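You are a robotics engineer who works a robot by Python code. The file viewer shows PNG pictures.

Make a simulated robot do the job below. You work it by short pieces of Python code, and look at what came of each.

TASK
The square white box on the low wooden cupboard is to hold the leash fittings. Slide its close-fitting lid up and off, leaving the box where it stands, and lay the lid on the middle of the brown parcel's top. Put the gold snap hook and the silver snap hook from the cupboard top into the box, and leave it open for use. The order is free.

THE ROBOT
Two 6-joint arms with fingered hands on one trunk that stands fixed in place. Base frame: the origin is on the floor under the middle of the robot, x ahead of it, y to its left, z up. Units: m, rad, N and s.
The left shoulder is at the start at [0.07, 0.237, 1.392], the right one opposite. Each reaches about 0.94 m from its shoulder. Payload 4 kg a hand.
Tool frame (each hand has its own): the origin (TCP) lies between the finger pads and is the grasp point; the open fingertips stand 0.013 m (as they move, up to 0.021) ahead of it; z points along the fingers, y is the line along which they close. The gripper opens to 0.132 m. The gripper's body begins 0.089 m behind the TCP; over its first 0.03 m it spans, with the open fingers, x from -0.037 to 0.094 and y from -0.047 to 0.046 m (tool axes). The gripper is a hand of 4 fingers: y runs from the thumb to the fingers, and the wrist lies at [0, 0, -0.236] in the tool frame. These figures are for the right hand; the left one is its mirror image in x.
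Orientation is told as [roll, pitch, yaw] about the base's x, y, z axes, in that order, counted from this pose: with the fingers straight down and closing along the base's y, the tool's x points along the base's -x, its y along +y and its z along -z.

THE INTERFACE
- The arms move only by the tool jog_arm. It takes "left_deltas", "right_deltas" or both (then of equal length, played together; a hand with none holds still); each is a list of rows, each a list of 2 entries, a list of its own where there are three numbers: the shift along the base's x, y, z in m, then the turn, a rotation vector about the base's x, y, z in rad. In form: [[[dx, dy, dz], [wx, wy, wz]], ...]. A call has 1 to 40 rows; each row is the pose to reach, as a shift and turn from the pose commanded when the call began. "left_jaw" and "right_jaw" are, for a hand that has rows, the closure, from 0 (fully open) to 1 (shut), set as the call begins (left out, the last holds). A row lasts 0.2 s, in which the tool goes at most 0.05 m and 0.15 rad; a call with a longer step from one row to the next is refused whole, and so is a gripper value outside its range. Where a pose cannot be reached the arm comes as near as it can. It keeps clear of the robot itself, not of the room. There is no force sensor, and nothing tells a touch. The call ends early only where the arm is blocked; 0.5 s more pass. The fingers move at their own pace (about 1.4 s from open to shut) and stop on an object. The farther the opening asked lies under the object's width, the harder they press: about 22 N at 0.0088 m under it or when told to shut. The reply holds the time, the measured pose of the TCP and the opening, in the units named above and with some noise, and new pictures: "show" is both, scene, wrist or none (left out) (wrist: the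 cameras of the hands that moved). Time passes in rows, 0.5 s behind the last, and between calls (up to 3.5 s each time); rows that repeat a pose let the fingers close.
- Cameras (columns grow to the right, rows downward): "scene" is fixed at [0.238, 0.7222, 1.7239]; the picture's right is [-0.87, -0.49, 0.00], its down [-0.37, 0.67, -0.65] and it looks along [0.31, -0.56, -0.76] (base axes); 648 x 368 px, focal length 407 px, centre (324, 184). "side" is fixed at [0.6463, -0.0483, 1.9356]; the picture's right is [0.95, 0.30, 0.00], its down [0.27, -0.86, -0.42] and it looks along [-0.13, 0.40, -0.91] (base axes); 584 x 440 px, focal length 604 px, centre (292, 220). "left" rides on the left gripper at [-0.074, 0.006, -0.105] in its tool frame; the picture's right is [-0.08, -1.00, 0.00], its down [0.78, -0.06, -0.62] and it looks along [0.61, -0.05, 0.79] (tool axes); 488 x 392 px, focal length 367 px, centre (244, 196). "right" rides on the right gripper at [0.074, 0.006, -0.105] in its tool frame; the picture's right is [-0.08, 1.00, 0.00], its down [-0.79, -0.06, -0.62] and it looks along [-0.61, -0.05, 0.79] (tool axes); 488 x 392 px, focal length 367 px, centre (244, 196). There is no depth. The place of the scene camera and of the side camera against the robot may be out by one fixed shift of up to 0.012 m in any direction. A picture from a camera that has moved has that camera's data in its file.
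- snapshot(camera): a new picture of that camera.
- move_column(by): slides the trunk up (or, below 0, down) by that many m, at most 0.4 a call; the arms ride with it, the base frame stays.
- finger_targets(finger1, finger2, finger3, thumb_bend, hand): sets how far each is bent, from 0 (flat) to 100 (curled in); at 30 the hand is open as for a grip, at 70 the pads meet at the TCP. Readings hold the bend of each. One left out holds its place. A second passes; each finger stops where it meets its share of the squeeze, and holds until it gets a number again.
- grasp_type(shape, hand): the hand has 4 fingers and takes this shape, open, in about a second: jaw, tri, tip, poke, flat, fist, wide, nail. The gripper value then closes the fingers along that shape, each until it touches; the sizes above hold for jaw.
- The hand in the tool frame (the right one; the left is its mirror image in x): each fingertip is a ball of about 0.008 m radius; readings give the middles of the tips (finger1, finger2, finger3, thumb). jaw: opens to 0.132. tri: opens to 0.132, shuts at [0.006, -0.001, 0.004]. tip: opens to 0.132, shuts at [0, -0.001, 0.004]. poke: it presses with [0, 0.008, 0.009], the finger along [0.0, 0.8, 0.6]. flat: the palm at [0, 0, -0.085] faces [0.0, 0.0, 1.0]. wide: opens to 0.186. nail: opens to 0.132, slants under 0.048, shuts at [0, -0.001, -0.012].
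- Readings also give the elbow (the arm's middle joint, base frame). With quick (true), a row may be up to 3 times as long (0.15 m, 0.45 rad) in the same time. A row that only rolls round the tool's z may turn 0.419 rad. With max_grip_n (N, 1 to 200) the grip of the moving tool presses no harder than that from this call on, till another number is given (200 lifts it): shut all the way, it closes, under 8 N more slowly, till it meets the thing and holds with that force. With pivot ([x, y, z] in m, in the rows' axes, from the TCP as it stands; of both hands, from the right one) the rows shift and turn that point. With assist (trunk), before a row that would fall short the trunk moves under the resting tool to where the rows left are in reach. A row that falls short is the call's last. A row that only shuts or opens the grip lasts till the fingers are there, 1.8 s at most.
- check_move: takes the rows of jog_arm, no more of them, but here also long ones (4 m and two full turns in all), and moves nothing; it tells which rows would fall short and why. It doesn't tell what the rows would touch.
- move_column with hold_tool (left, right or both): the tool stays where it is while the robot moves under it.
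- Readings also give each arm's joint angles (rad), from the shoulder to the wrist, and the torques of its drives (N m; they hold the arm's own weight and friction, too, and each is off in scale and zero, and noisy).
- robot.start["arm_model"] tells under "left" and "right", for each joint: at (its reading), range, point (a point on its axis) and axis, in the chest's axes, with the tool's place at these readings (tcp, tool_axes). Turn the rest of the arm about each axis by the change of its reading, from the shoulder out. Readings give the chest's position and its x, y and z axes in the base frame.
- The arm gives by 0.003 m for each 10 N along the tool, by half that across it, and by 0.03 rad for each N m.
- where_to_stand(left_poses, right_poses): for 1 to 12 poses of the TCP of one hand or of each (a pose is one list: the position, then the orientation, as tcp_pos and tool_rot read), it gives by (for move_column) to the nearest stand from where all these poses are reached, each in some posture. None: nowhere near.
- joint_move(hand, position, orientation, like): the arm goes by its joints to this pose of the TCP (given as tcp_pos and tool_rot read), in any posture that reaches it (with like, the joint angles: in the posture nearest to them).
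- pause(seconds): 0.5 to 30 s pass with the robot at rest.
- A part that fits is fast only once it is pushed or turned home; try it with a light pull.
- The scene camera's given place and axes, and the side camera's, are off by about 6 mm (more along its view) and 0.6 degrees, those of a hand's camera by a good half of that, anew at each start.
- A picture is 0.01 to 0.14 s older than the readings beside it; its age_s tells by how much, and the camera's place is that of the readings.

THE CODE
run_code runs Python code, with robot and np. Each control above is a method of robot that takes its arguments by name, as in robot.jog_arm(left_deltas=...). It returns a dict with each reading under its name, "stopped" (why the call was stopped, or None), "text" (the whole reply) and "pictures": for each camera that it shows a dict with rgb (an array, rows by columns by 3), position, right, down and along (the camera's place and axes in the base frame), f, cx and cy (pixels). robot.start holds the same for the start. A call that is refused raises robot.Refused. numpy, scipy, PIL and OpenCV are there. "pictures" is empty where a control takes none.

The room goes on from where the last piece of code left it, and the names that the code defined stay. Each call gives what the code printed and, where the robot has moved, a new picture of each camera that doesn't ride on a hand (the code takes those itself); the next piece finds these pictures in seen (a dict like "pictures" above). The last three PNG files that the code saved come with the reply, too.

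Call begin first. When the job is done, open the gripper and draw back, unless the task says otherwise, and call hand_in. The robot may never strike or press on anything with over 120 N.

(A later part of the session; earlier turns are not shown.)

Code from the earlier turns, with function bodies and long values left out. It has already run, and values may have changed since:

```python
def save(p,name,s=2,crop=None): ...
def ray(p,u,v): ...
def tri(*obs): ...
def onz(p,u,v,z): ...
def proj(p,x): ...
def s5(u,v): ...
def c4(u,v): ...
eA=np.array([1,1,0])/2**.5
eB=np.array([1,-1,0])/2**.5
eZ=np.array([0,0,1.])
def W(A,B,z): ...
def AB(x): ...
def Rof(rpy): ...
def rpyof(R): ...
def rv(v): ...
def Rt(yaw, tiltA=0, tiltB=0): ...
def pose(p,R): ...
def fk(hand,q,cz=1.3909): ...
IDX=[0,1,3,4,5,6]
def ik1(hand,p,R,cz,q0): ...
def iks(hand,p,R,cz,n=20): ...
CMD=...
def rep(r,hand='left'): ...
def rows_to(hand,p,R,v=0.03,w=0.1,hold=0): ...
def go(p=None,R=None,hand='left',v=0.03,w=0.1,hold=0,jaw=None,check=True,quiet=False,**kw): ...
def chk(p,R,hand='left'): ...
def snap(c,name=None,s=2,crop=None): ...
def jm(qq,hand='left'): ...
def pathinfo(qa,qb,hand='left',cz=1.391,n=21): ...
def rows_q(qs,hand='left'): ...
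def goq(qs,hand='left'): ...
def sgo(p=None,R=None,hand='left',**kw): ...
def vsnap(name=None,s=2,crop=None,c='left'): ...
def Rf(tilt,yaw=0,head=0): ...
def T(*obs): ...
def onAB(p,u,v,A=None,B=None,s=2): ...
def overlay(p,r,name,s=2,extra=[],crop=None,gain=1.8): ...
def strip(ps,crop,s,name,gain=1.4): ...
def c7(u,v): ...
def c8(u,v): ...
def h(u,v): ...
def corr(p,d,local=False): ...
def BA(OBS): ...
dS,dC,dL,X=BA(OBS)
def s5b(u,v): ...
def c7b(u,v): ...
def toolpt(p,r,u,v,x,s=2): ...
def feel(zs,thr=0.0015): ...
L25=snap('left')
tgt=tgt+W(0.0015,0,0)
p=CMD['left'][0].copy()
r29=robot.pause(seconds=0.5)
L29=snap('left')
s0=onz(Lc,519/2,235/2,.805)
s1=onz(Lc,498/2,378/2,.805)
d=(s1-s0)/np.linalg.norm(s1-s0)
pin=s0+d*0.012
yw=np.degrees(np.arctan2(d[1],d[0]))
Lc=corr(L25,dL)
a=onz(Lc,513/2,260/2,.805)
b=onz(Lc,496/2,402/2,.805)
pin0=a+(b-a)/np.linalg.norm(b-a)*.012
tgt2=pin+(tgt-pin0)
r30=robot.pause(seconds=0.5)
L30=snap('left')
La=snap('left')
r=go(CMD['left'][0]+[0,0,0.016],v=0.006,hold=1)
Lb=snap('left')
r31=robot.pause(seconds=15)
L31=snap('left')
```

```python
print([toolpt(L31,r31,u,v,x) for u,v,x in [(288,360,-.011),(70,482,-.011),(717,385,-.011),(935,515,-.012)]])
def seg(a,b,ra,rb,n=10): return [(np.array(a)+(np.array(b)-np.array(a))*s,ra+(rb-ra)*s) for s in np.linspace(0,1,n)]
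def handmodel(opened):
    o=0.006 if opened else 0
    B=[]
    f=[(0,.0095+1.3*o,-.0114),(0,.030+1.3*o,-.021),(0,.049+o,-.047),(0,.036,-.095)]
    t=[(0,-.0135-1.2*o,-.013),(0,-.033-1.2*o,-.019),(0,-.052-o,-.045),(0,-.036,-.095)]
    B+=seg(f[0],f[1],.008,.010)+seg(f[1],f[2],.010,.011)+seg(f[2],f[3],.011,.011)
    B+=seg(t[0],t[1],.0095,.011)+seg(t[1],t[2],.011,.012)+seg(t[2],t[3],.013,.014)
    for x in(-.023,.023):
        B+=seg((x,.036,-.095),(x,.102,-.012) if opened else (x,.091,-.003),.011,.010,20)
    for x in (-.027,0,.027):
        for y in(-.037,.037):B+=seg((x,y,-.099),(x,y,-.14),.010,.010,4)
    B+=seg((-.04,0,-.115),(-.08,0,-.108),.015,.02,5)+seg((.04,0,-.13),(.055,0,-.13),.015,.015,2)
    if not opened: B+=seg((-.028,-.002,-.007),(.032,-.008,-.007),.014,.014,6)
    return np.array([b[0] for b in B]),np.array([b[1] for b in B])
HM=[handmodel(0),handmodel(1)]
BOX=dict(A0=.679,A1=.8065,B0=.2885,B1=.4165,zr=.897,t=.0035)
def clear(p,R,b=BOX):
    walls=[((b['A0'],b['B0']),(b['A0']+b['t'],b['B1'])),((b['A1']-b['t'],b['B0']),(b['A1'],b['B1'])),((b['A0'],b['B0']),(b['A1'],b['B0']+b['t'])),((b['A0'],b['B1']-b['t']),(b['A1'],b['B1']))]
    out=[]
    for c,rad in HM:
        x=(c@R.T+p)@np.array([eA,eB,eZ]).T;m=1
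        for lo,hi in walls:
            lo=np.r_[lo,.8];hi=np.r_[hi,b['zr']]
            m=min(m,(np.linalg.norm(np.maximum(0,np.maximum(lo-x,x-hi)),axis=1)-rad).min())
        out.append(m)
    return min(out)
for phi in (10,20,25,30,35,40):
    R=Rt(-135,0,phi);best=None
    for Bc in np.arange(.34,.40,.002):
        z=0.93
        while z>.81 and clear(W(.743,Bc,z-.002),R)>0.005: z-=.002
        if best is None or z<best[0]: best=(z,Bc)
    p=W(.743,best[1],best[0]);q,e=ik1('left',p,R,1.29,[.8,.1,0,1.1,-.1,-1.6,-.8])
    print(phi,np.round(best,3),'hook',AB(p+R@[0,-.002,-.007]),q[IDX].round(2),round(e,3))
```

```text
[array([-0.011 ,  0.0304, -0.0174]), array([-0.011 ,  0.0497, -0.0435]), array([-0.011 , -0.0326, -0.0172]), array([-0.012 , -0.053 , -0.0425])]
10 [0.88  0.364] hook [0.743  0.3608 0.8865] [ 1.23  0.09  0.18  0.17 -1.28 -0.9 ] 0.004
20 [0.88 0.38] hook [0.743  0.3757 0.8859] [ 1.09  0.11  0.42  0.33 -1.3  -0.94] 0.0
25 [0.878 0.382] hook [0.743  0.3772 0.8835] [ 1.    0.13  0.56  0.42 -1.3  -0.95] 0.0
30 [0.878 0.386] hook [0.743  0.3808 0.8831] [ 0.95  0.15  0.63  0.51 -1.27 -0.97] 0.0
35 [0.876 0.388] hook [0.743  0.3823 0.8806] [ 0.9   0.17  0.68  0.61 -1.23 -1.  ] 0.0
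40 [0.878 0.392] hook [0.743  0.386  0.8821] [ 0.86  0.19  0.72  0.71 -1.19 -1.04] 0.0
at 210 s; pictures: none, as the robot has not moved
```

```python
def Rd(yaw,phi,pit=0):
    R=Rof([0,0,np.radians(yaw)]);return R@rv([-np.radians(phi),0,0])@rv([0,np.radians(pit),0])
print(AB(Rd(-135,25)[:,2]),AB(Rd(-135,25)[:,1]))
def deepest(R,A,B,m=0.004):
    z=0.91
    while z>.81 and clear(W(A,B,z-.003),R)>m: z-=.003
    return z
res=[]
for yaw in (-90,-105,-120):
  for phi in (10,20,30,40):
    R=Rd(yaw,phi);hy=R[:,1].copy();hy[2]=0;hy/=np.linalg.norm(hy);hx=np.cross(hy,eZ);best=None
    for a in np.arange(-.005,.04,.004):
      for b in ((0,) if yaw==-90 else (-.012,-.006,0,.006,.012)):
        c=W(.7428,.3525,0)+hy*a+hx*b;A_,B_,_=AB(c);z=deepest(R,A_,B_)
        if best is None or z<best[2]: best=(A_,B_,z)
    p=W(*best);q,e=ik1('left',p,R,1.29,[.8,.1,0,1.1,-.1,-1.6,-.8])
    print(yaw,phi,np.round(best,3),'hook',AB(p+R@[0,-.002,-.007]),q[IDX].round(2),round(e,3))
```

```text
[ 0.      0.4226 -0.9063] [0.     0.9063 0.4226]
-90 10 [0.759 0.369 0.856] hook [0.7568 0.3665 0.8625] [ 1.19  0.05  0.18  0.03 -1.16 -0.06] 0.01
-90 20 [0.765 0.374 0.847] hook [0.7617 0.3714 0.8529] [ 0.99  0.06  0.52  0.05 -1.16 -0.06] 0.0
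-90 30 [0.768 0.377 0.844] hook [0.7638 0.3735 0.8491] [ 0.8   0.06  0.81  0.07 -1.09 -0.05] 0.0
-90 40 [0.762 0.372 0.859] hook [0.7576 0.3673 0.8631] [ 0.64  0.07  1.08  0.08 -1.02 -0.04] 0.0
-105 10 [0.758 0.366 0.874] hook [0.7559 0.3632 0.8805] [ 1.22  0.07  0.18  0.09 -1.21 -0.35] 0.006
-105 20 [0.762 0.373 0.862] hook [0.7594 0.3692 0.8679] [ 0.98  0.09  0.58  0.17 -1.23 -0.36] 0.0
-105 30 [0.744 0.378 0.856] hook [0.7413 0.3739 0.8611] [ 0.76  0.09  0.93  0.23 -1.19 -0.34] 0.0
-105 40 [0.748 0.385 0.859] hook [0.7449 0.3801 0.8631] [ 0.66  0.11  1.04  0.32 -1.04 -0.37] 0.0
-120 10 [0.74  0.365 0.877] hook [0.7391 0.3616 0.8835] [ 1.16  0.07  0.31  0.13 -1.32 -0.61] 0.0
-120 20 [0.737 0.378 0.877] hook [0.7361 0.3737 0.8829] [ 0.94  0.09  0.7   0.25 -1.36 -0.61] 0.0
-120 30 [0.738 0.382 0.871] hook [0.7368 0.3766 0.8761] [ 0.81  0.12  0.88  0.39 -1.26 -0.63] 0.0
-120 40 [0.74  0.389 0.871] hook [0.7387 0.3836 0.8751] [ 0.72  0.15  0.96  0.54 -1.12 -0.68] 0.0
at 210 s; pictures: none, as the robot has not moved
```

```python
def held(r): 
    f=r['left_fingertips'];print('   pinch',round(f[1][1]-f[3][1],4),r['left_finger_gap'])
    assert r['left_finger_gap']>0.002,'lost'
r=sgo(W(.56,.09,.845),v=0.006);held(r)
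r=sgo(W(.56,.13,.85),Rt(-160),v=0.01,w=0.06);held(r)
r=sgo(W(.58,.19,.87),Rd(-90,0),v=0.01,w=0.06);held(r)
RD=Rd(-90,25)
r=sgo(W(.62,.23,.945),Rd(-90,10),v=0.008,w=0.04);held(r)
r=sgo(W(.748,.358,.945),RD,v=0.01,w=0.04);held(r)
r=robot.move_column(by=-0.11,hold_tool='left');rep(r);CMD['right'][0]=np.array(r['right_tcp_pos']);held(r)
r32=robot.pause(seconds=0.5);L32=snap('left')
rim=[W(a,b,.897) for a in(.679,.8065) for b in(.2885,.4165)]
overlay(L32,r32,'l.png',gain=1.6,extra=rim)
```

```text
t 211.9 stop None | AB [0.5592 0.0888 0.844 ] err [-0.0008 -0.0012 -0.001 ] rot err [0.003 0.003 0.   ] gap 0.005 cz 1.3881
   q [0.047, 0.288, 0.0, 1.717, 0.29, -1.761, -2.44] tau [7.89, 5.41, -0.13, 7.05, -0.05, -0.1, -0.05] elbow [ 0.3215 -0.1554  1.045 ]
   pinch 0.023 0.005
t 216.5 stop None | AB [0.559  0.1294 0.8505] err [-0.001  -0.0006  0.0005] rot err [-0.005  0.004  0.001] gap 0.0051 cz 1.3881
   q [0.131, 0.188, 0.0, 1.653, 0.194, -1.784, -1.204] tau [8.98, 4.33, -0.16, 7.48, 0.1, -0.03, 0.01] elbow [ 0.3215 -0.1119  1.0438]
   pinch 0.023 0.0051
t 221.0 stop None | AB [0.5793 0.189  0.8702] err [-0.0007 -0.001   0.0002] rot err [-0.002  0.001 -0.001] gap 0.0051 cz 1.3881
   q [0.297, 0.096, 0.0, 1.513, 0.096, -1.81, -0.007] tau [11.1, 1.62, -0.01, 7.83, -0.02, 0.01, -0.04] elbow [ 0.3357 -0.048   1.0586]
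   pinch 0.023 0.0051
t 223.9 stop None | AB [0.6187 0.2288 0.9454] err [-0.0013 -0.0012  0.0004] rot err [-0.001  0.001 -0.003] gap 0.0051 cz 1.3881
   q [0.387, 0.103, 0.0, 1.592, 0.105, -1.805, 0.0] tau [12.51, 2.44, -0.17, 7.25, 0.08, 0.37, -0.08] elbow [ 0.3614 -0.0288  1.069 ]
   pinch 0.023 0.0051
t 228.2 stop None | AB [0.7472 0.3567 0.9461] err [-0.0008 -0.0013  0.0011] rot err [-0.002  0.    -0.001] gap 0.0051 cz 1.3881
   q [0.756, 0.068, 0.0, 0.935, 0.072, -1.255, -0.044] tau [16.8, 1.76, -0.06, 8.44, 0.06, 0.66, -0.03] elbow [0.4226 0.0562 1.1489]
   pinch 0.023 0.0051
t 230.5 stop None | AB [0.748  0.3585 0.9468] err [-0.      0.0005  0.0018] rot err [-0.002  0.     0.001] gap 0.0051 cz 1.2817
   q [0.822, 0.075, 0.0, 1.133, 0.072, -1.518, -0.031] tau [17.11, 0.93, -0.2, 8.05, 0.1, 0.7, -0.06] elbow [0.4343 0.0608 1.0612]
   pinch 0.023 0.0051
at 231 s; pictures: scene, side, l.png
```

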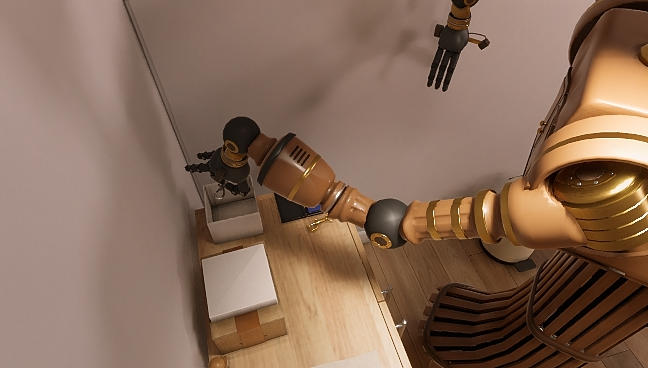

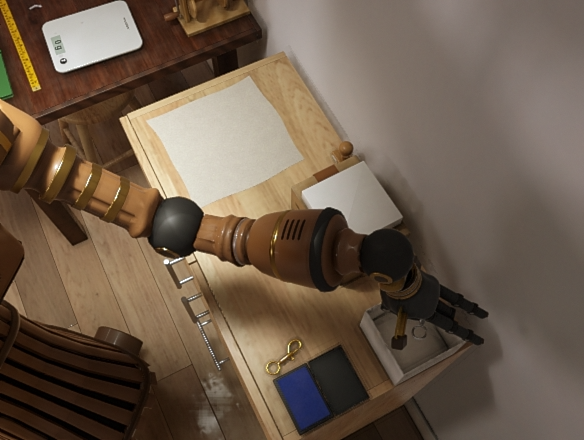

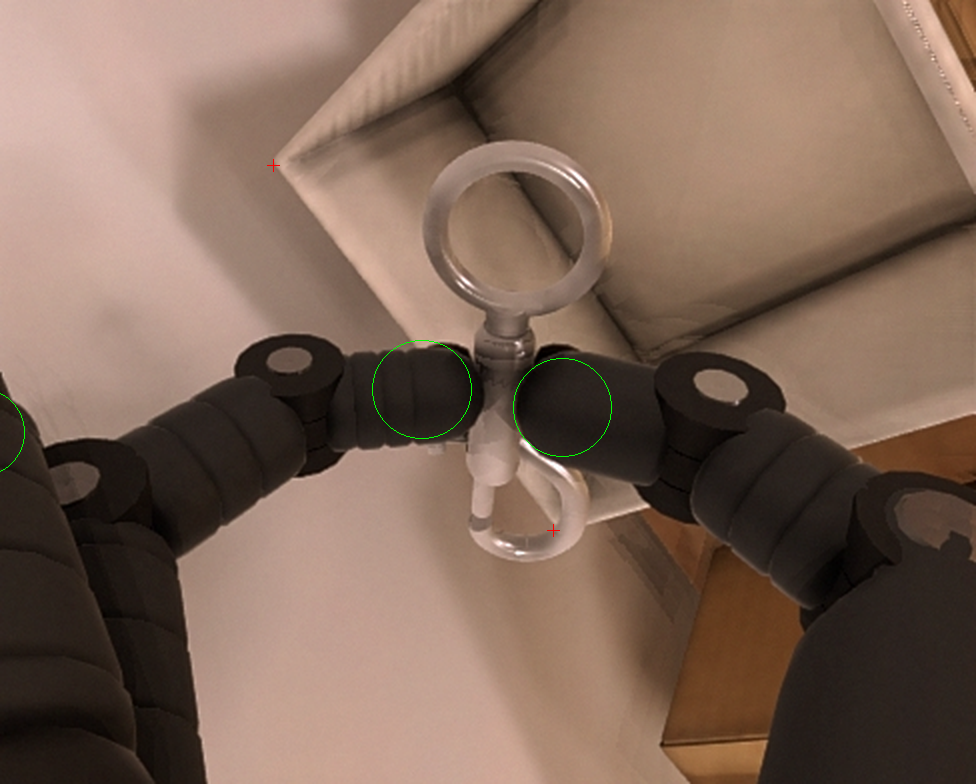

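```python
print('floor',onAB(corr(L32,dL),455,88,A=.803),onAB(corr(L32,dL),640,362,A=.803))
for a in (.758,.761,.764):
    print(a,[round(clear(W(a,a-.3903,z),RD),4) for z in (.91,.89,.875,.865,.855,.85,.845)])
S0=snap('side');C0_=snap('scene')
r=sgo(W(.762,.372,.915),v=0.006);held(r)
r=sgo(W(.762,.372,.875),v=0.004,hold=1);held(r)
r33=robot.pause(seconds=0.5);L33=snap('left');overlay(L33,r33,'l.png',gain=1.6,extra=rim)
S1=snap('side');C1=snap('scene')
strip([C0_,C1],(175,140,275,255),6,'c.png');strip([S0,S1],(350,270,510,395),4.5,'s.png')
```

```text
floor [0.803  0.4129 0.8055] [0.803  0.2939 0.8076]
0.758 [np.float64(0.0196), np.float64(0.0136), np.float64(0.0117), np.float64(0.0114), np.float64(0.0064), np.float64(0.0028), np.float64(-0.0007)]
0.761 [np.float64(0.017), np.float64(0.0119), np.float64(0.0119), np.float64(0.0119), np.float64(0.0086), np.float64(0.0049), np.float64(0.0012)]
0.764 [np.float64(0.0145), np.float64(0.0089), np.float64(0.0089), np.float64(0.0089), np.float64(0.0089), np.float64(0.0069), np.float64(0.0034)]
t 232.8 stop None | AB [0.7626 0.3707 0.9163] err [ 0.0006 -0.0013  0.0013] rot err [-0.002  0.    -0.001] gap 0.0051 cz 1.2817
   q [0.867, 0.07, 0.0, 0.955, 0.066, -1.388, -0.042] tau [17.65, 1.63, -0.14, 8.49, 0.09, 0.59, -0.02] elbow [0.4427 0.0718 1.0755]
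   pinch 0.023 0.0051
t 235.3 stop None | AB [0.7632 0.3714 0.8765] err [ 0.0012 -0.0006  0.0015] rot err [-0.002  0.    -0.001] gap 0.0051 cz 1.2817
   q [0.852, 0.068, 0.0, 0.867, 0.066, -1.283, -0.045] tau [18.06, 1.58, -0.23, 7.87, 0.11, 0.52, -0.08] elbow [0.4405 0.0688 1.0698]
   pinch 0.023 0.0051
at 236 s; pictures: scene, side, l.png, c.png, s.png
```

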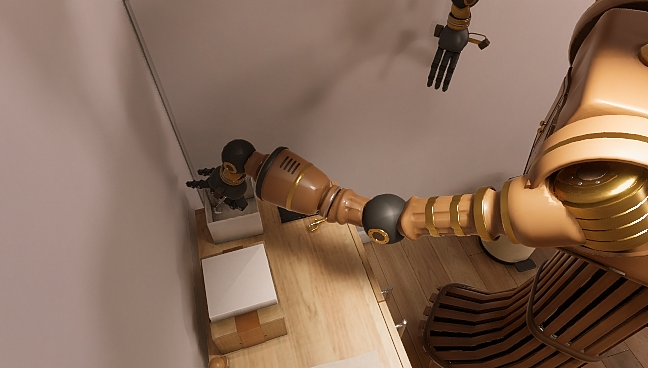

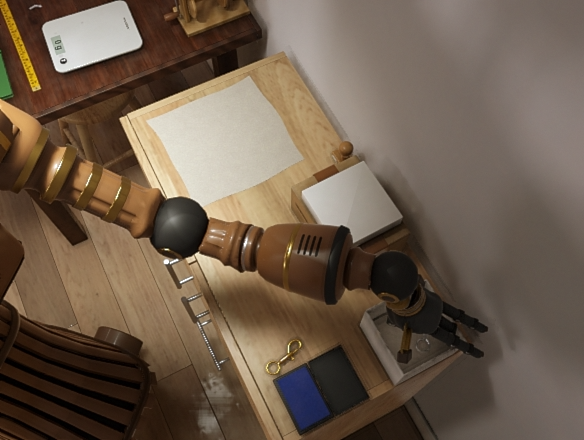

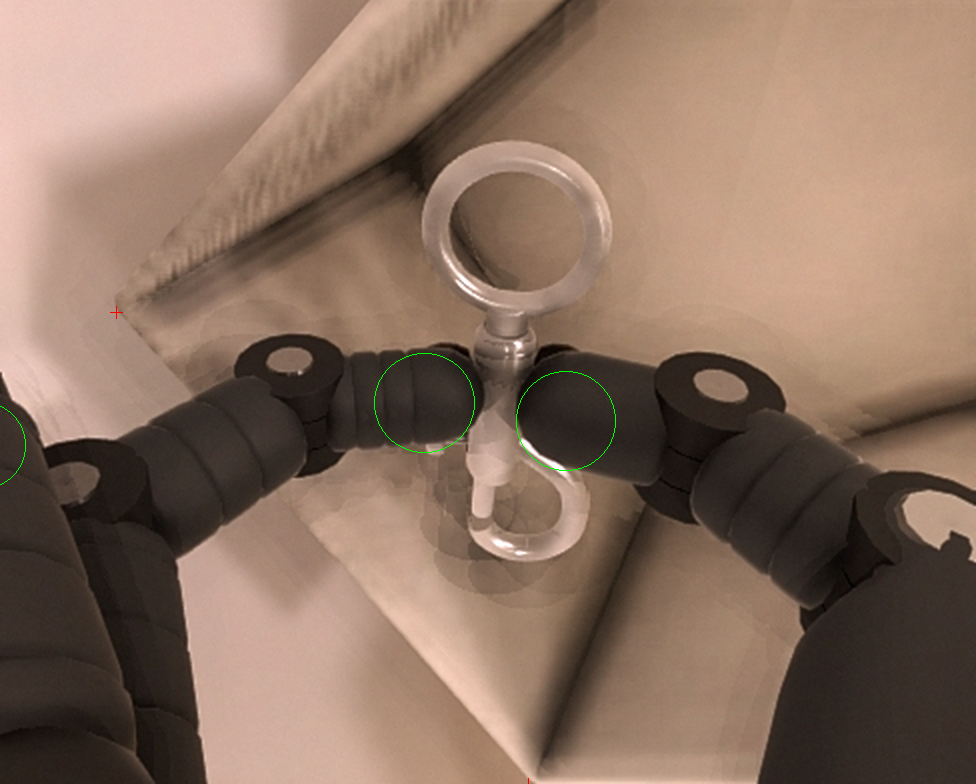

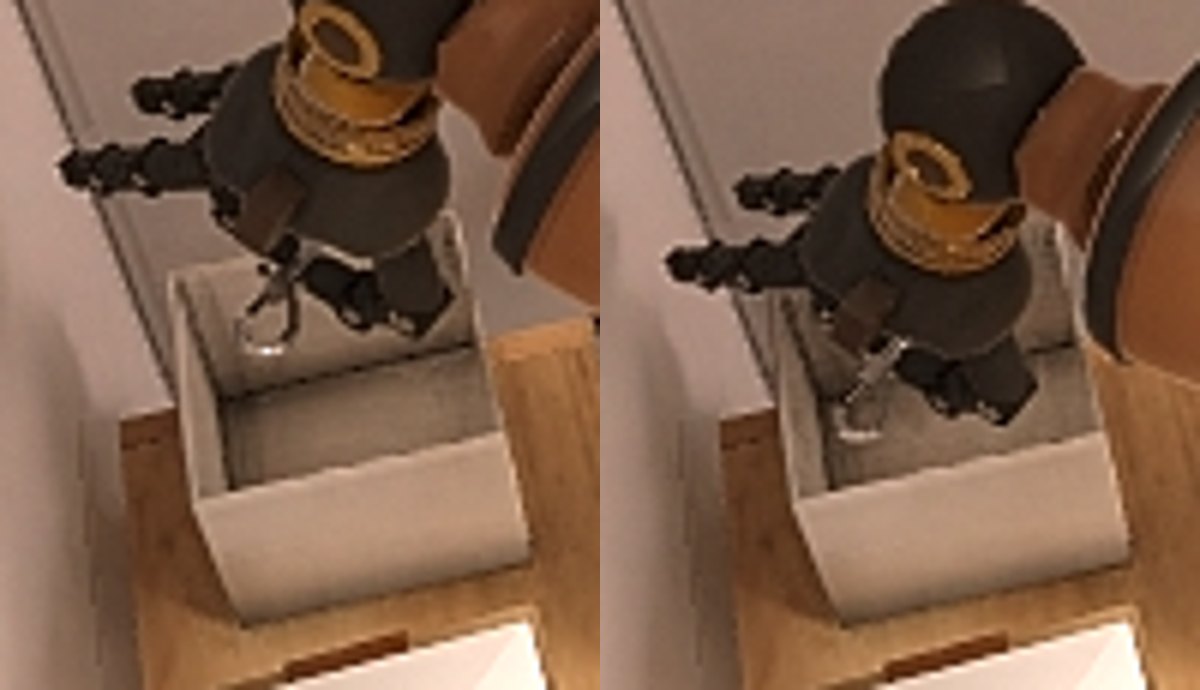

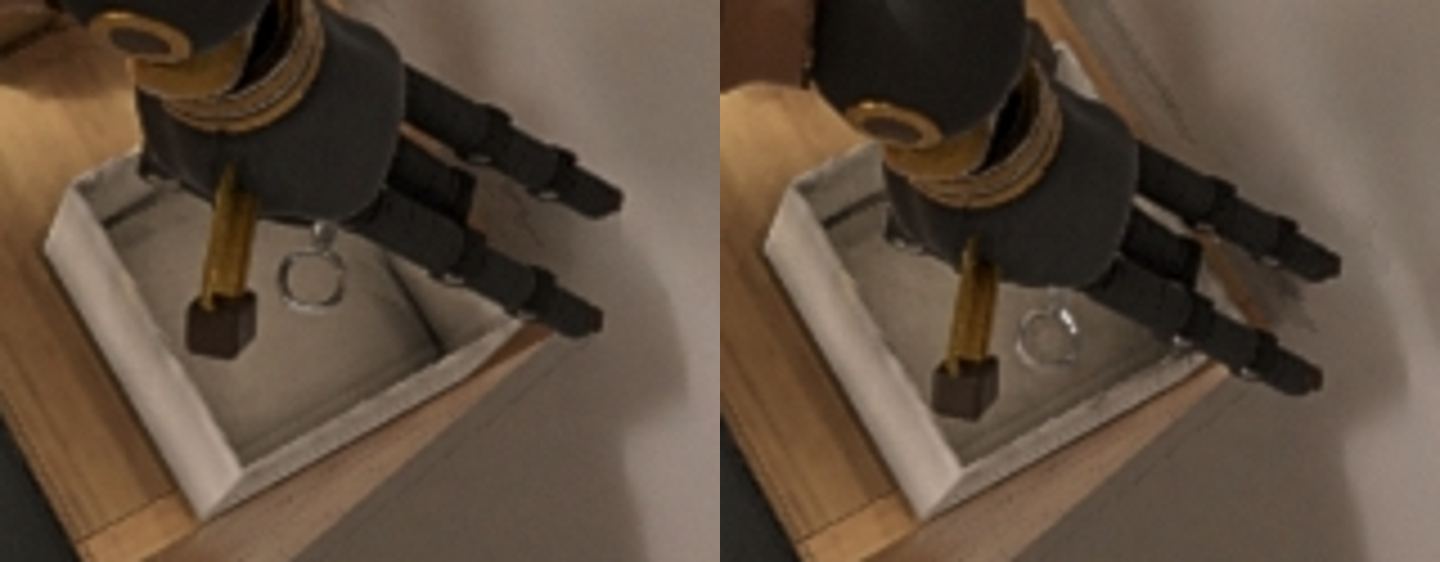

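```python
r=sgo(W(.763,.373,.849),v=0.003,hold=1);held(r)
S2=snap('side');La=snap('left')
r=go(jaw=0.87,hold=7);print(r['left_fingertips'])
r34=robot.pause(seconds=1.0);L34=snap('left');overlay(L34,r34,'l.png',gain=1.6,extra=rim)
S3=snap('side')
strip([S1,S2,S3],(350,270,500,395),3.4,'s.png')
```

```text
t 238.1 stop None | AB [0.7615 0.3736 0.8496] err [-0.0015  0.0006  0.0006] rot err [-0.002  0.    -0.001] gap 0.0051 cz 1.2817
   q [0.852, 0.065, 0.0, 0.792, 0.065, -1.208, -0.049] tau [17.58, 1.1, -0.24, 8.32, 0.08, 0.51, -0.02] elbow [0.4378 0.0702 1.0723]
   pinch 0.023 0.0051
t 240.6 stop None | AB [0.7614 0.3734 0.8496] err [-0.0016  0.0004  0.0006] rot err [-0.002  0.     0.001] gap 0.0172 cz 1.2817
   q [0.852, 0.065, 0.0, 0.792, 0.065, -1.21, -0.049] tau [17.82, 1.09, -0.13, 7.97, 0.07, 0.54, -0.05] elbow [0.4378 0.0702 1.0723]
[[-0.0231, 0.1028, -0.0117], [-0.0001, 0.0161, -0.0107], [0.0231, 0.1026, -0.0118], [-0.0002, -0.018, -0.0122]]
at 242 s; pictures: scene, side, l.png, s.png
```

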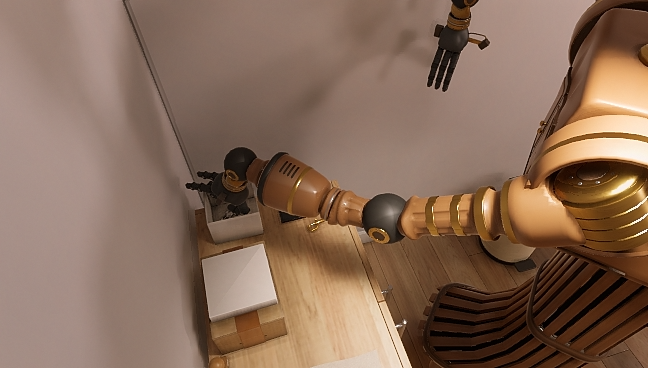

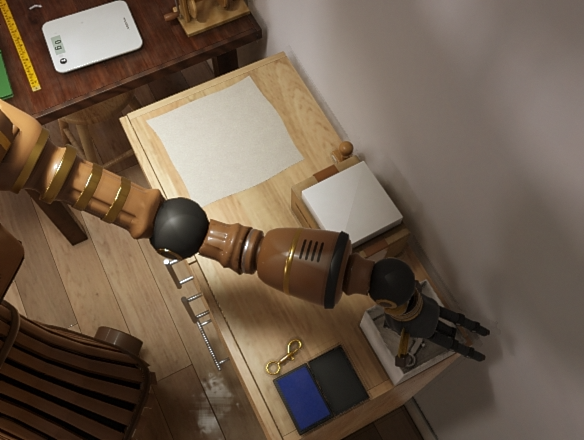

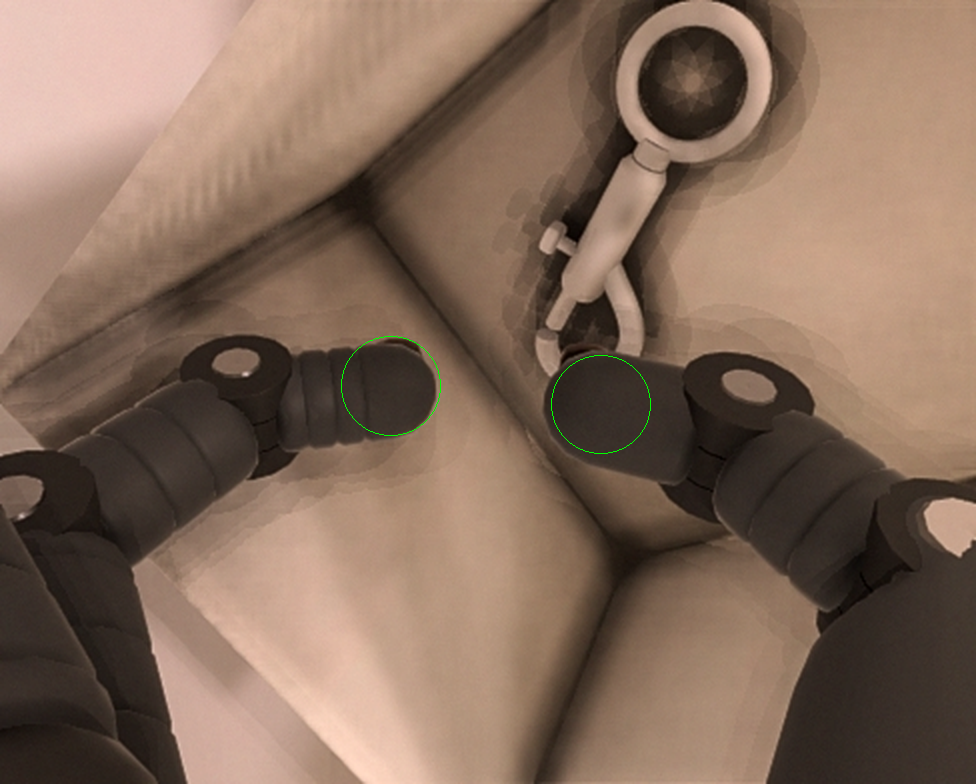

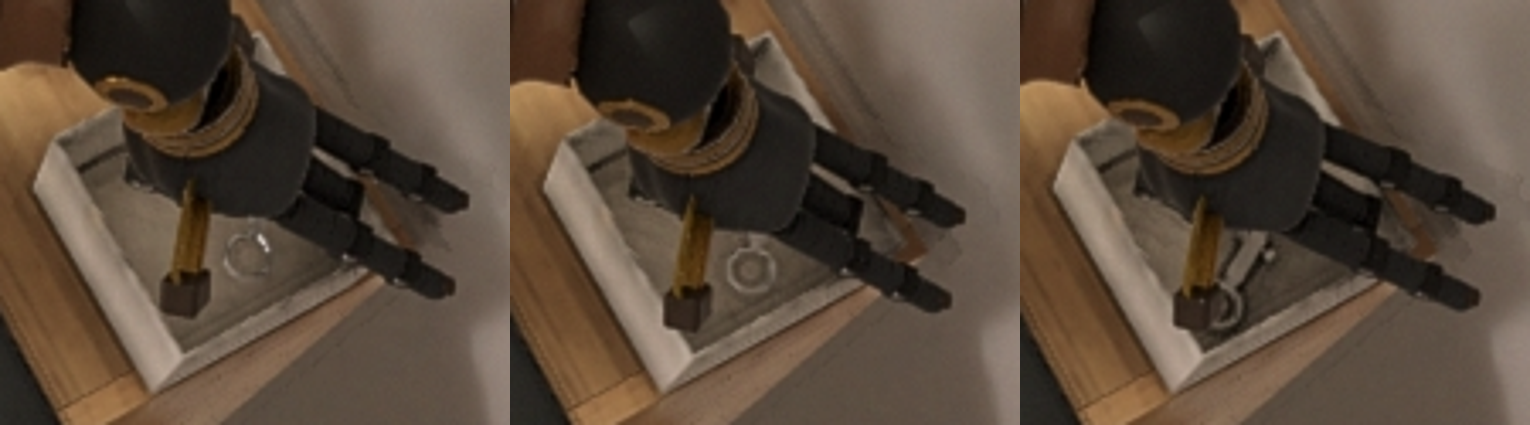

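```python
r=sgo(W(.762,.372,.915),v=0.006)
r=sgo(W(.745,.355,.955),v=0.01)
r=robot.move_column(by=0.11,hold_tool='left');rep(r);CMD['right'][0]=np.array(r['right_tcp_pos'])
r=sgo(W(.56,.24,.955),Rd(-60,8),v=0.025,w=0.1)
r=sgo(W(.53,.24,.92),Rt(0),v=0.02,w=0.12,quiet=True)
r=sgo(W(.52,.27,.89),Rt(56),v=0.02,w=0.12)
r=robot.grasp_type(shape='tip',hand='left')
r=go(jaw=0.9,hold=9,max_grip_n=20);print(r['left_fingertips'],r['left_bend'],r['left_finger_gap'])
r35=robot.pause(seconds=0.5);L35=snap('left');overlay(L35,r35,'l.png',gain=1.4)
```

```text
t 244.4 stop None | AB [0.7619 0.3714 0.9181] err [-0.0001 -0.0006  0.0031] rot err [-0.002  0.     0.001] gap 0.0172 cz 1.2816
   q [0.866, 0.07, 0.0, 0.96, 0.066, -1.389, -0.04] tau [17.73, 0.64, -0.14, 7.76, 0.02, 0.57, 0.01] elbow [0.4405 0.0733 1.0763]
t 245.8 stop None | AB [0.7437 0.3545 0.9557] err [-0.0013 -0.0005  0.0007] rot err [-0.003 -0.003  0.001] gap 0.0172 cz 1.2817
   q [0.815, 0.077, 0.0, 1.171, 0.073, -1.55, -0.03] tau [16.98, 0.81, -0.19, 7.85, 0.02, 0.48, -0.01] elbow [0.4359 0.0634 1.0606]
t 248.1 stop None | AB [0.7449 0.355  0.9554] err [-0.0001  0.      0.0004] rot err [-0.001  0.    -0.001] gap 0.0172 cz 1.3924
   q [0.744, 0.07, 0.0, 0.974, 0.072, -1.283, -0.042] tau [16.62, 0.91, -0.05, 8.32, 0.05, 0.47, -0.01] elbow [0.4212 0.0525 1.1513]
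t 250.9 stop None | AB [0.5617 0.2394 0.9573] err [ 0.0017 -0.0006  0.0023] rot err [-0.     0.001 -0.002] gap 0.0173 cz 1.3924
   q [0.34, -0.075, 0.0, 1.696, -0.152, -1.915, 0.483] tau [11.24, -1.75, -0.15, 7.45, -0.09, 0.2, -0.1] elbow [0.3035 0.0075 1.0684]
t 255.6 stop None | AB [0.5213 0.2695 0.8929] err [ 0.0013 -0.0005  0.0029] rot err [0.    0.002 0.001] gap 0.0173 cz 1.3924
   q [0.347, -0.141, 0.0, 1.487, -0.14, -1.84, 2.56] tau [11.44, -2.47, -0.15, 7.68, 0.01, -0.04, -0.11] elbow [0.2874 0.0274 1.068 ]
t 261.1 stop None | AB [0.5213 0.2693 0.893 ] err [ 0.0013 -0.0007  0.003 ] rot err [0.    0.002 0.001] gap 0.0147 cz 1.3924
   q [0.347, -0.141, 0.0, 1.489, -0.14, -1.84, 2.559] tau [11.65, -2.93, -0.04, 7.47, -0.02, -0.03, -0.05] elbow [0.2874 0.0274 1.068 ]
[[-0.0233, 0.1028, -0.0129], [-0.0001, 0.0133, 0.0045], [0.0228, 0.1035, -0.0116], [-0.0003, -0.0163, 0.003]] [1.0, 66.0, 0.0, 65.0] 0.0147
at 262 s; pictures: scene, side, l.png
```

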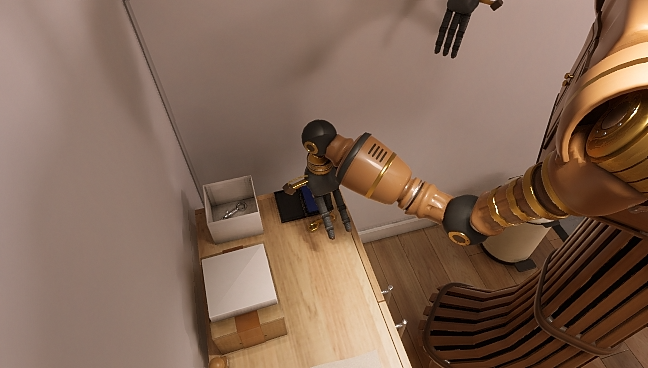

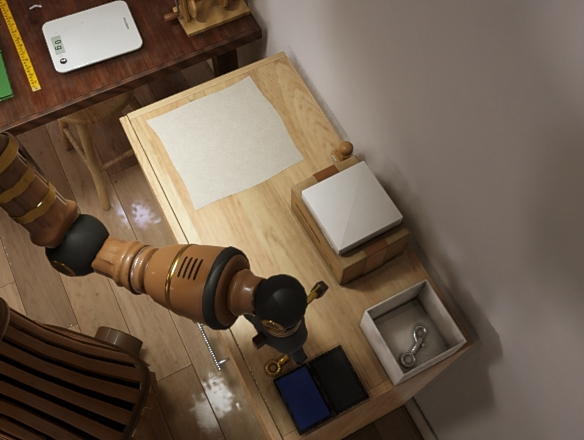

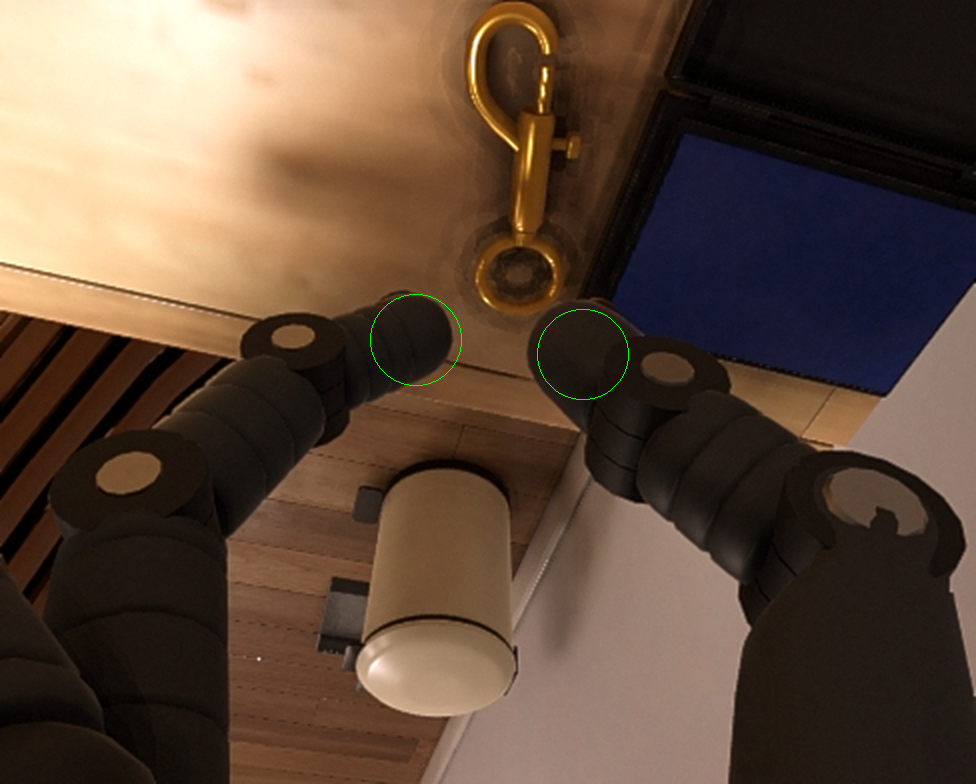

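```python
Lc=corr(L35,dL)
s0=onz(Lc,526/2,232/2,.805);s1=onz(Lc,537/2,115/2,.805);print(AB(s0),AB(s1),'knob',AB(onz(Lc,579/2,146/2,.805)))
d=(s1-s0)/np.linalg.norm(s1-s0);pin=s0+d*0.011;yw=np.degrees(np.arctan2(d[1],d[0]));print(AB(pin),yw)
for uv in [(663,92),(620,195),(580,290)]: print('pad edge',AB(onz(Lc,uv[0]/2,uv[1]/2,.801)))
RG=Rt(yw);Ry=RG[:,1]
tg=pin+Ry*0.0022
r=sgo([tg[0],tg[1],0.835],RG,v=0.006,hold=1)
r36=robot.pause(seconds=0.5);L36=snap('left');overlay(L36,r36,'l.png',gain=1.8,extra=[pin])
```

```text
[0.5058 0.2826 0.805 ] [0.5373 0.2759 0.805 ] knob [0.5326 0.2888 0.805 ]
[0.5166 0.2803 0.805 ] 57.050784883409605
pad edge [0.5499 0.3055 0.801 ]
pad edge [0.5214 0.3052 0.801 ]
pad edge [0.4901 0.3047 0.801 ]
t 264.1 stop None | AB [0.516  0.2771 0.8371] err [-0.0001 -0.0011  0.0021] rot err [-0.005  0.005 -0.004] gap 0.0147 cz 1.3924
   q [0.344, -0.143, 0.0, 1.326, -0.131, -1.676, 2.601] tau [11.8, -3.74, -0.19, 7.68, -0.04, 0.01, -0.04] elbow [0.2874 0.0214 1.0689]
at 265 s; pictures: scene, side, l.png
```

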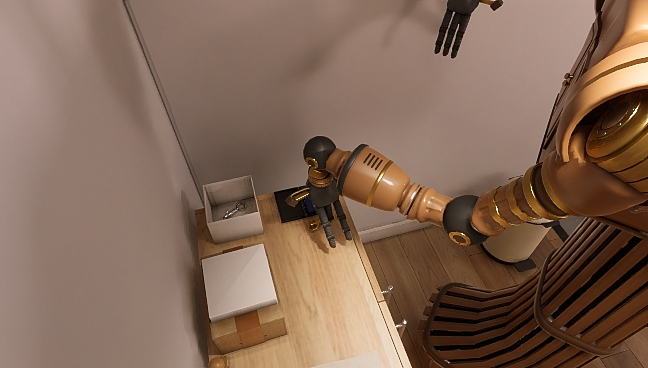

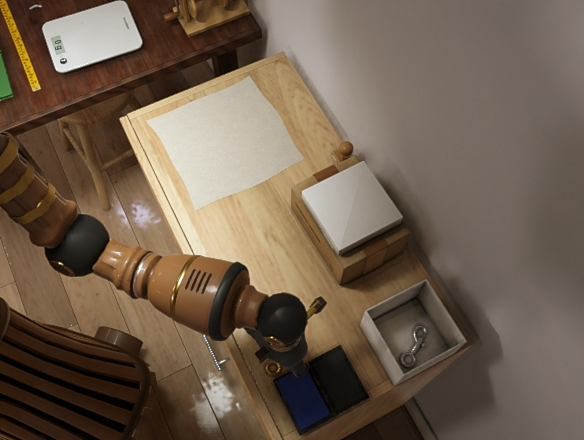

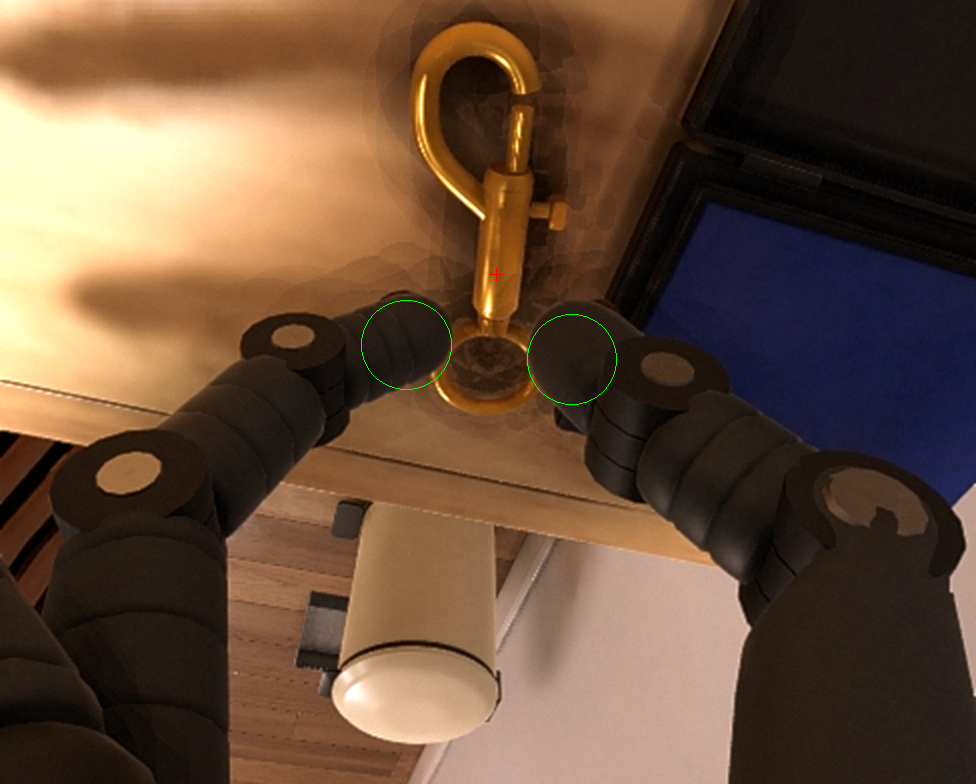

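```python
ps=[]
r=go([tg[0],tg[1],0.822],v=0.003,hold=1);ps.append(snap('left'))
r=go([tg[0],tg[1],0.8135],v=0.0015,hold=1);ps.append(snap('left'));print(r['left_fingertips'])
r=go(CMD['left'][0]-eB*0.012,v=0.0015,hold=1);ps.append(snap('left'));print(r['left_fingertips'])
strip(ps,(170,0,380,260),2.4,'s.png',1.8)
```

```text
t 265.9 stop None | AB [0.516  0.2787 0.8245] err [-0.      0.0006  0.0025] rot err [-0.006  0.002 -0.001] gap 0.0147 cz 1.3924
   q [0.344, -0.14, 0.0, 1.29, -0.127, -1.639, 2.604] tau [12.09, -3.59, -0.16, 7.62, -0.04, 0.02, -0.01] elbow [0.2882 0.0238 1.069 ]
t 267.4 stop None | AB [0.5155 0.2768 0.8165] err [-0.0006 -0.0014  0.003 ] rot err [-0.006  0.002 -0.001] gap 0.0147 cz 1.3924
   q [0.346, -0.136, 0.0, 1.267, -0.124, -1.616, 2.606] tau [11.58, -3.6, -0.21, 7.74, -0.01, -0.05, -0.08] elbow [0.2884 0.021  1.0689]
[[-0.0233, 0.1028, -0.0129], [-0.0001, 0.0133, 0.0045], [0.0228, 0.1035, -0.0116], [-0.0003, -0.0163, 0.003]]
t 269.6 stop None | AB [0.5151 0.2637 0.8162] err [-0.001  -0.0025  0.0027] rot err [-0.006  0.002 -0.001] gap 0.0147 cz 1.3924
   q [0.312, -0.122, 0.0, 1.318, -0.112, -1.634, 2.595] tau [11.56, -3.21, -0.2, 7.66, -0.08, -0.08, -0.04] elbow [0.283  0.0123 1.0648]
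[[-0.0233, 0.1028, -0.0129], [-0.0001, 0.0133, 0.0045], [0.0228, 0.1035, -0.0116], [-0.0003, -0.0163, 0.003]]
at 270 s; pictures: scene, side, s.png
```

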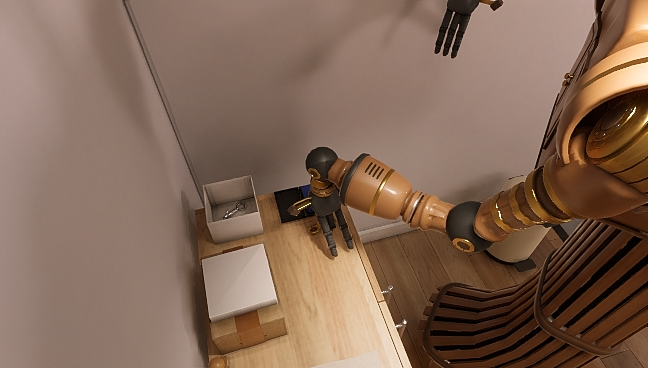

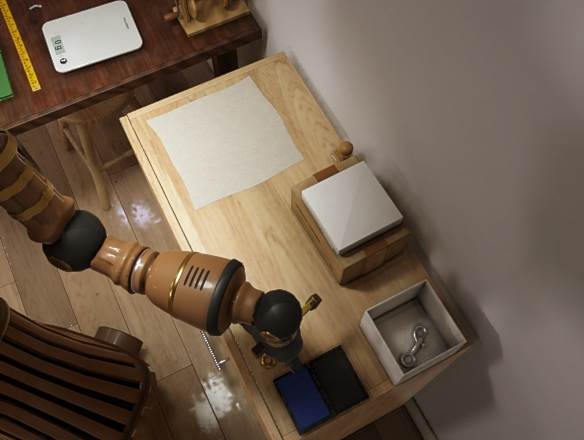

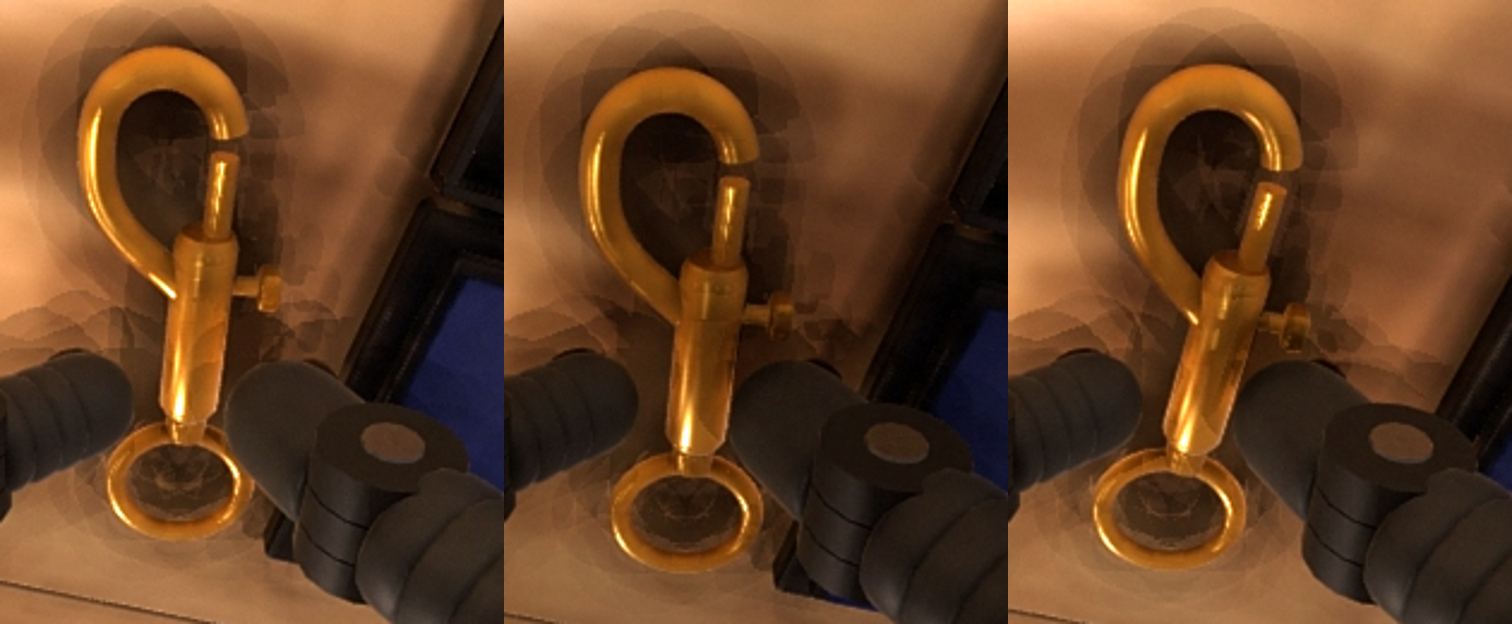

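```python
ps=[]
r=go(CMD['left'][0]+W(0.005,-0.002,0),v=0.0015,hold=0);ps.append(snap('left'))
r=go(CMD['left'][0]+W(0.004,-0.018,0),v=0.002,hold=0);ps.append(snap('left'))
r=go(CMD['left'][0]+W(0.004,-0.020,0),v=0.002,hold=1);ps.append(snap('left'));print(r['left_fingertips'])
strip(ps,(170,0,380,260),2.4,'s.png',1.8)
```

```text
t 270.9 stop None | AB [0.5209 0.263  0.8152] err [-0.0002 -0.0012  0.0017] rot err [-0.005  0.003 -0.004] gap 0.0146 cz 1.3924
   q [0.319, -0.11, 0.0, 1.307, -0.099, -1.63, 2.594] tau [11.55, -1.86, -0.18, 7.14, 0.0, 0.04, -0.03] elbow [0.288  0.0064 1.0602]
t 273.2 stop None | AB [0.5255 0.2454 0.8155] err [ 0.0004 -0.0008  0.002 ] rot err [-0.006 -0.001 -0.004] gap 0.0128 cz 1.3934
   q [0.291, -0.082, 0.0, 1.347, -0.072, -1.641, 2.583] tau [9.84, -0.73, -0.22, 7.02, -0.13, -0.23, -0.07] elbow [ 0.2925 -0.0025  1.0599]
t 275.8 stop None | AB [0.53   0.2246 0.8153] err [ 0.0009 -0.0015  0.0018] rot err [-0.005 -0.    -0.004] gap 0.0151 cz 1.3934
   q [0.257, -0.045, 0.0, 1.401, -0.038, -1.66, 2.573] tau [10.08, -0.5, -0.17, 7.7, -0.01, -0.1, -0.06] elbow [ 0.291  -0.0198  1.0523]
[[-0.0233, 0.1028, -0.0129], [-0.0001, 0.0133, 0.0045], [0.0228, 0.1035, -0.0116], [-0.0002, -0.0173, 0.0031]]
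at 276 s; pictures: scene, side, s.png
```

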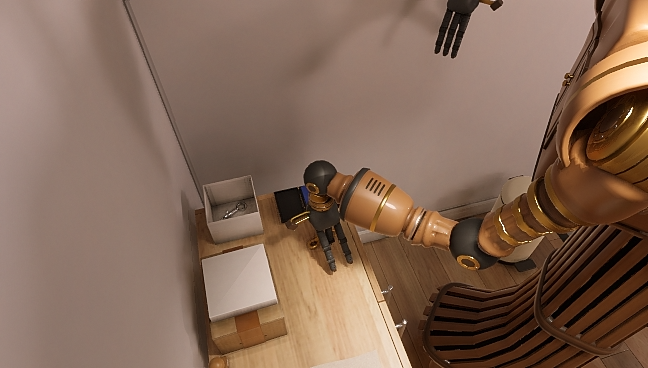

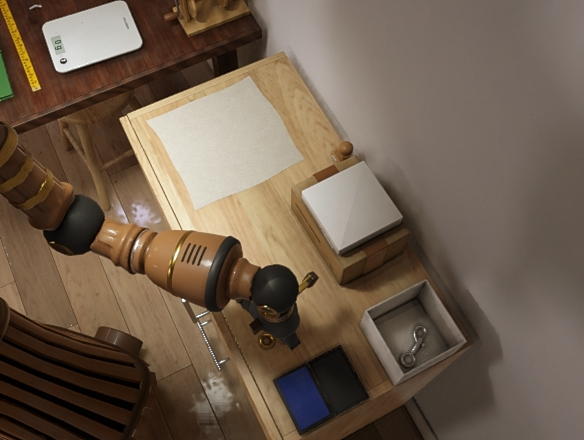

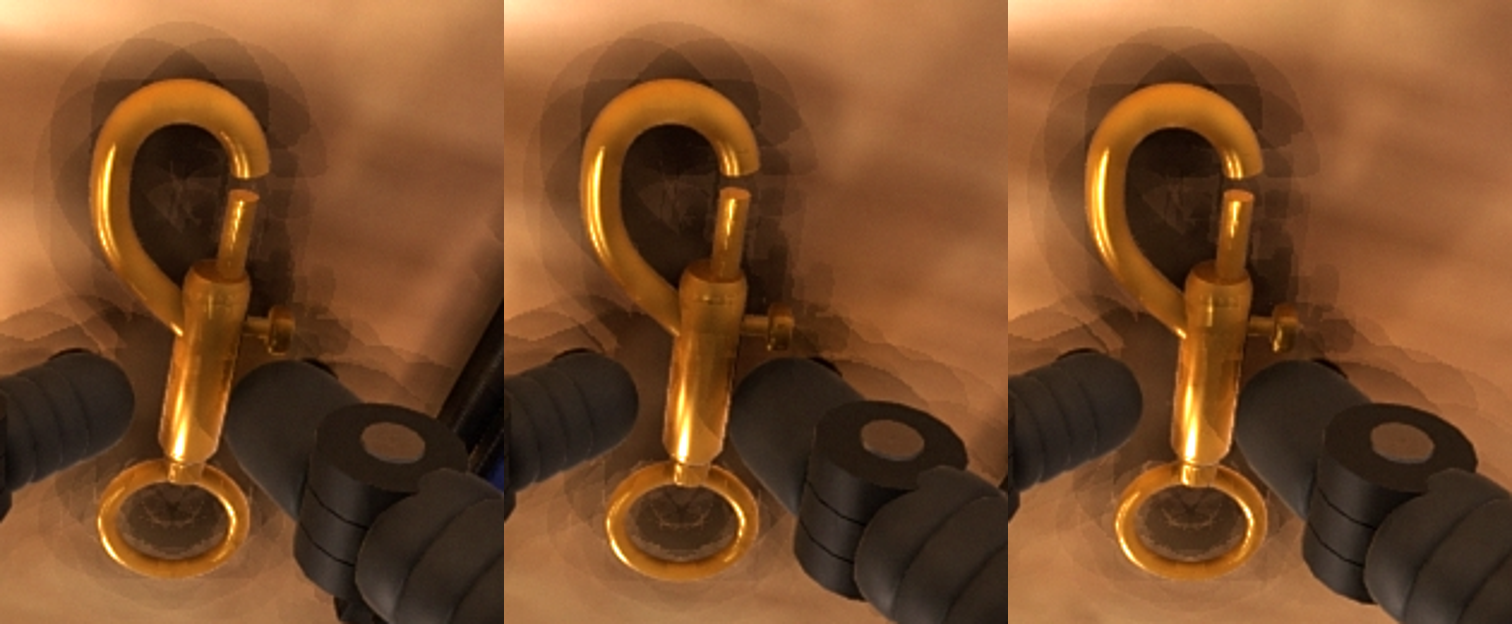

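```python
r=go(CMD['left'][0]+W(0,0.002,0.004),v=0.002)
p=CMD['left'][0].copy();p[2]=0.855
r=go(p,v=0.006)
r=robot.grasp_type(shape='nail',hand='left')
r=go(jaw=0.83,hold=8,max_grip_n=20);print(r['left_fingertips'],r['left_bend'],r['left_finger_gap'])
p[2]=0.825;r=go(p,v=0.006,hold=1)
r37=robot.pause(seconds=0.5);L37=snap('left');overlay(L37,r37,'l.png',gain=1.5)
```

```text
t 276.6 stop None | AB [0.5284 0.2264 0.8183] err [-0.0007 -0.0018  0.0008] rot err [-0.004  0.003 -0.002] gap 0.0151 cz 1.3934
   q [0.258, -0.051, 0.0, 1.408, -0.044, -1.669, 2.574] tau [10.68, -1.63, -0.15, 7.43, -0.02, -0.1, -0.05] elbow [ 0.2921 -0.0196  1.0549]
t 278.5 stop None | AB [0.529  0.2293 0.8572] err [-0.0001  0.0011  0.0022] rot err [-0.007  0.001 -0.002] gap 0.0152 cz 1.3934
   q [0.269, -0.058, 0.0, 1.508, -0.052, -1.777, 2.569] tau [11.02, -0.75, -0.26, 7.34, 0.02, -0.05, -0.04] elbow [ 0.2883 -0.0169  1.055 ]
t 283.5 stop None | AB [0.5278 0.2302 0.8586] err [-0.0013  0.0021  0.0036] rot err [-0.003  0.002 -0.002] gap 0.0226 cz 1.3934
   q [0.269, -0.058, 0.0, 1.508, -0.052, -1.778, 2.569] tau [10.72, -1.21, -0.05, 7.56, -0.02, -0.02, -0.04] elbow [ 0.2883 -0.0169  1.055 ]
[[-0.0221, 0.1029, -0.012], [0.0012, 0.0193, -0.0113], [0.0228, 0.1035, -0.0116], [0.0001, -0.0209, -0.0134]] [1.0, 69.0, 1.0, 52.0] 0.0226
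t 284.9 stop None | AB [0.5308 0.228  0.8266] err [ 0.0017 -0.0002  0.0016] rot err [-0.003  0.002 -0.002] gap 0.0226 cz 1.3934
   q [0.262, -0.051, 0.0, 1.426, -0.045, -1.691, 2.573] tau [10.72, -1.69, -0.2, 7.76, -0.06, 0.04, -0.03] elbow [ 0.2901 -0.0155  1.0542]
at 285 s; pictures: scene, side, l.png
```

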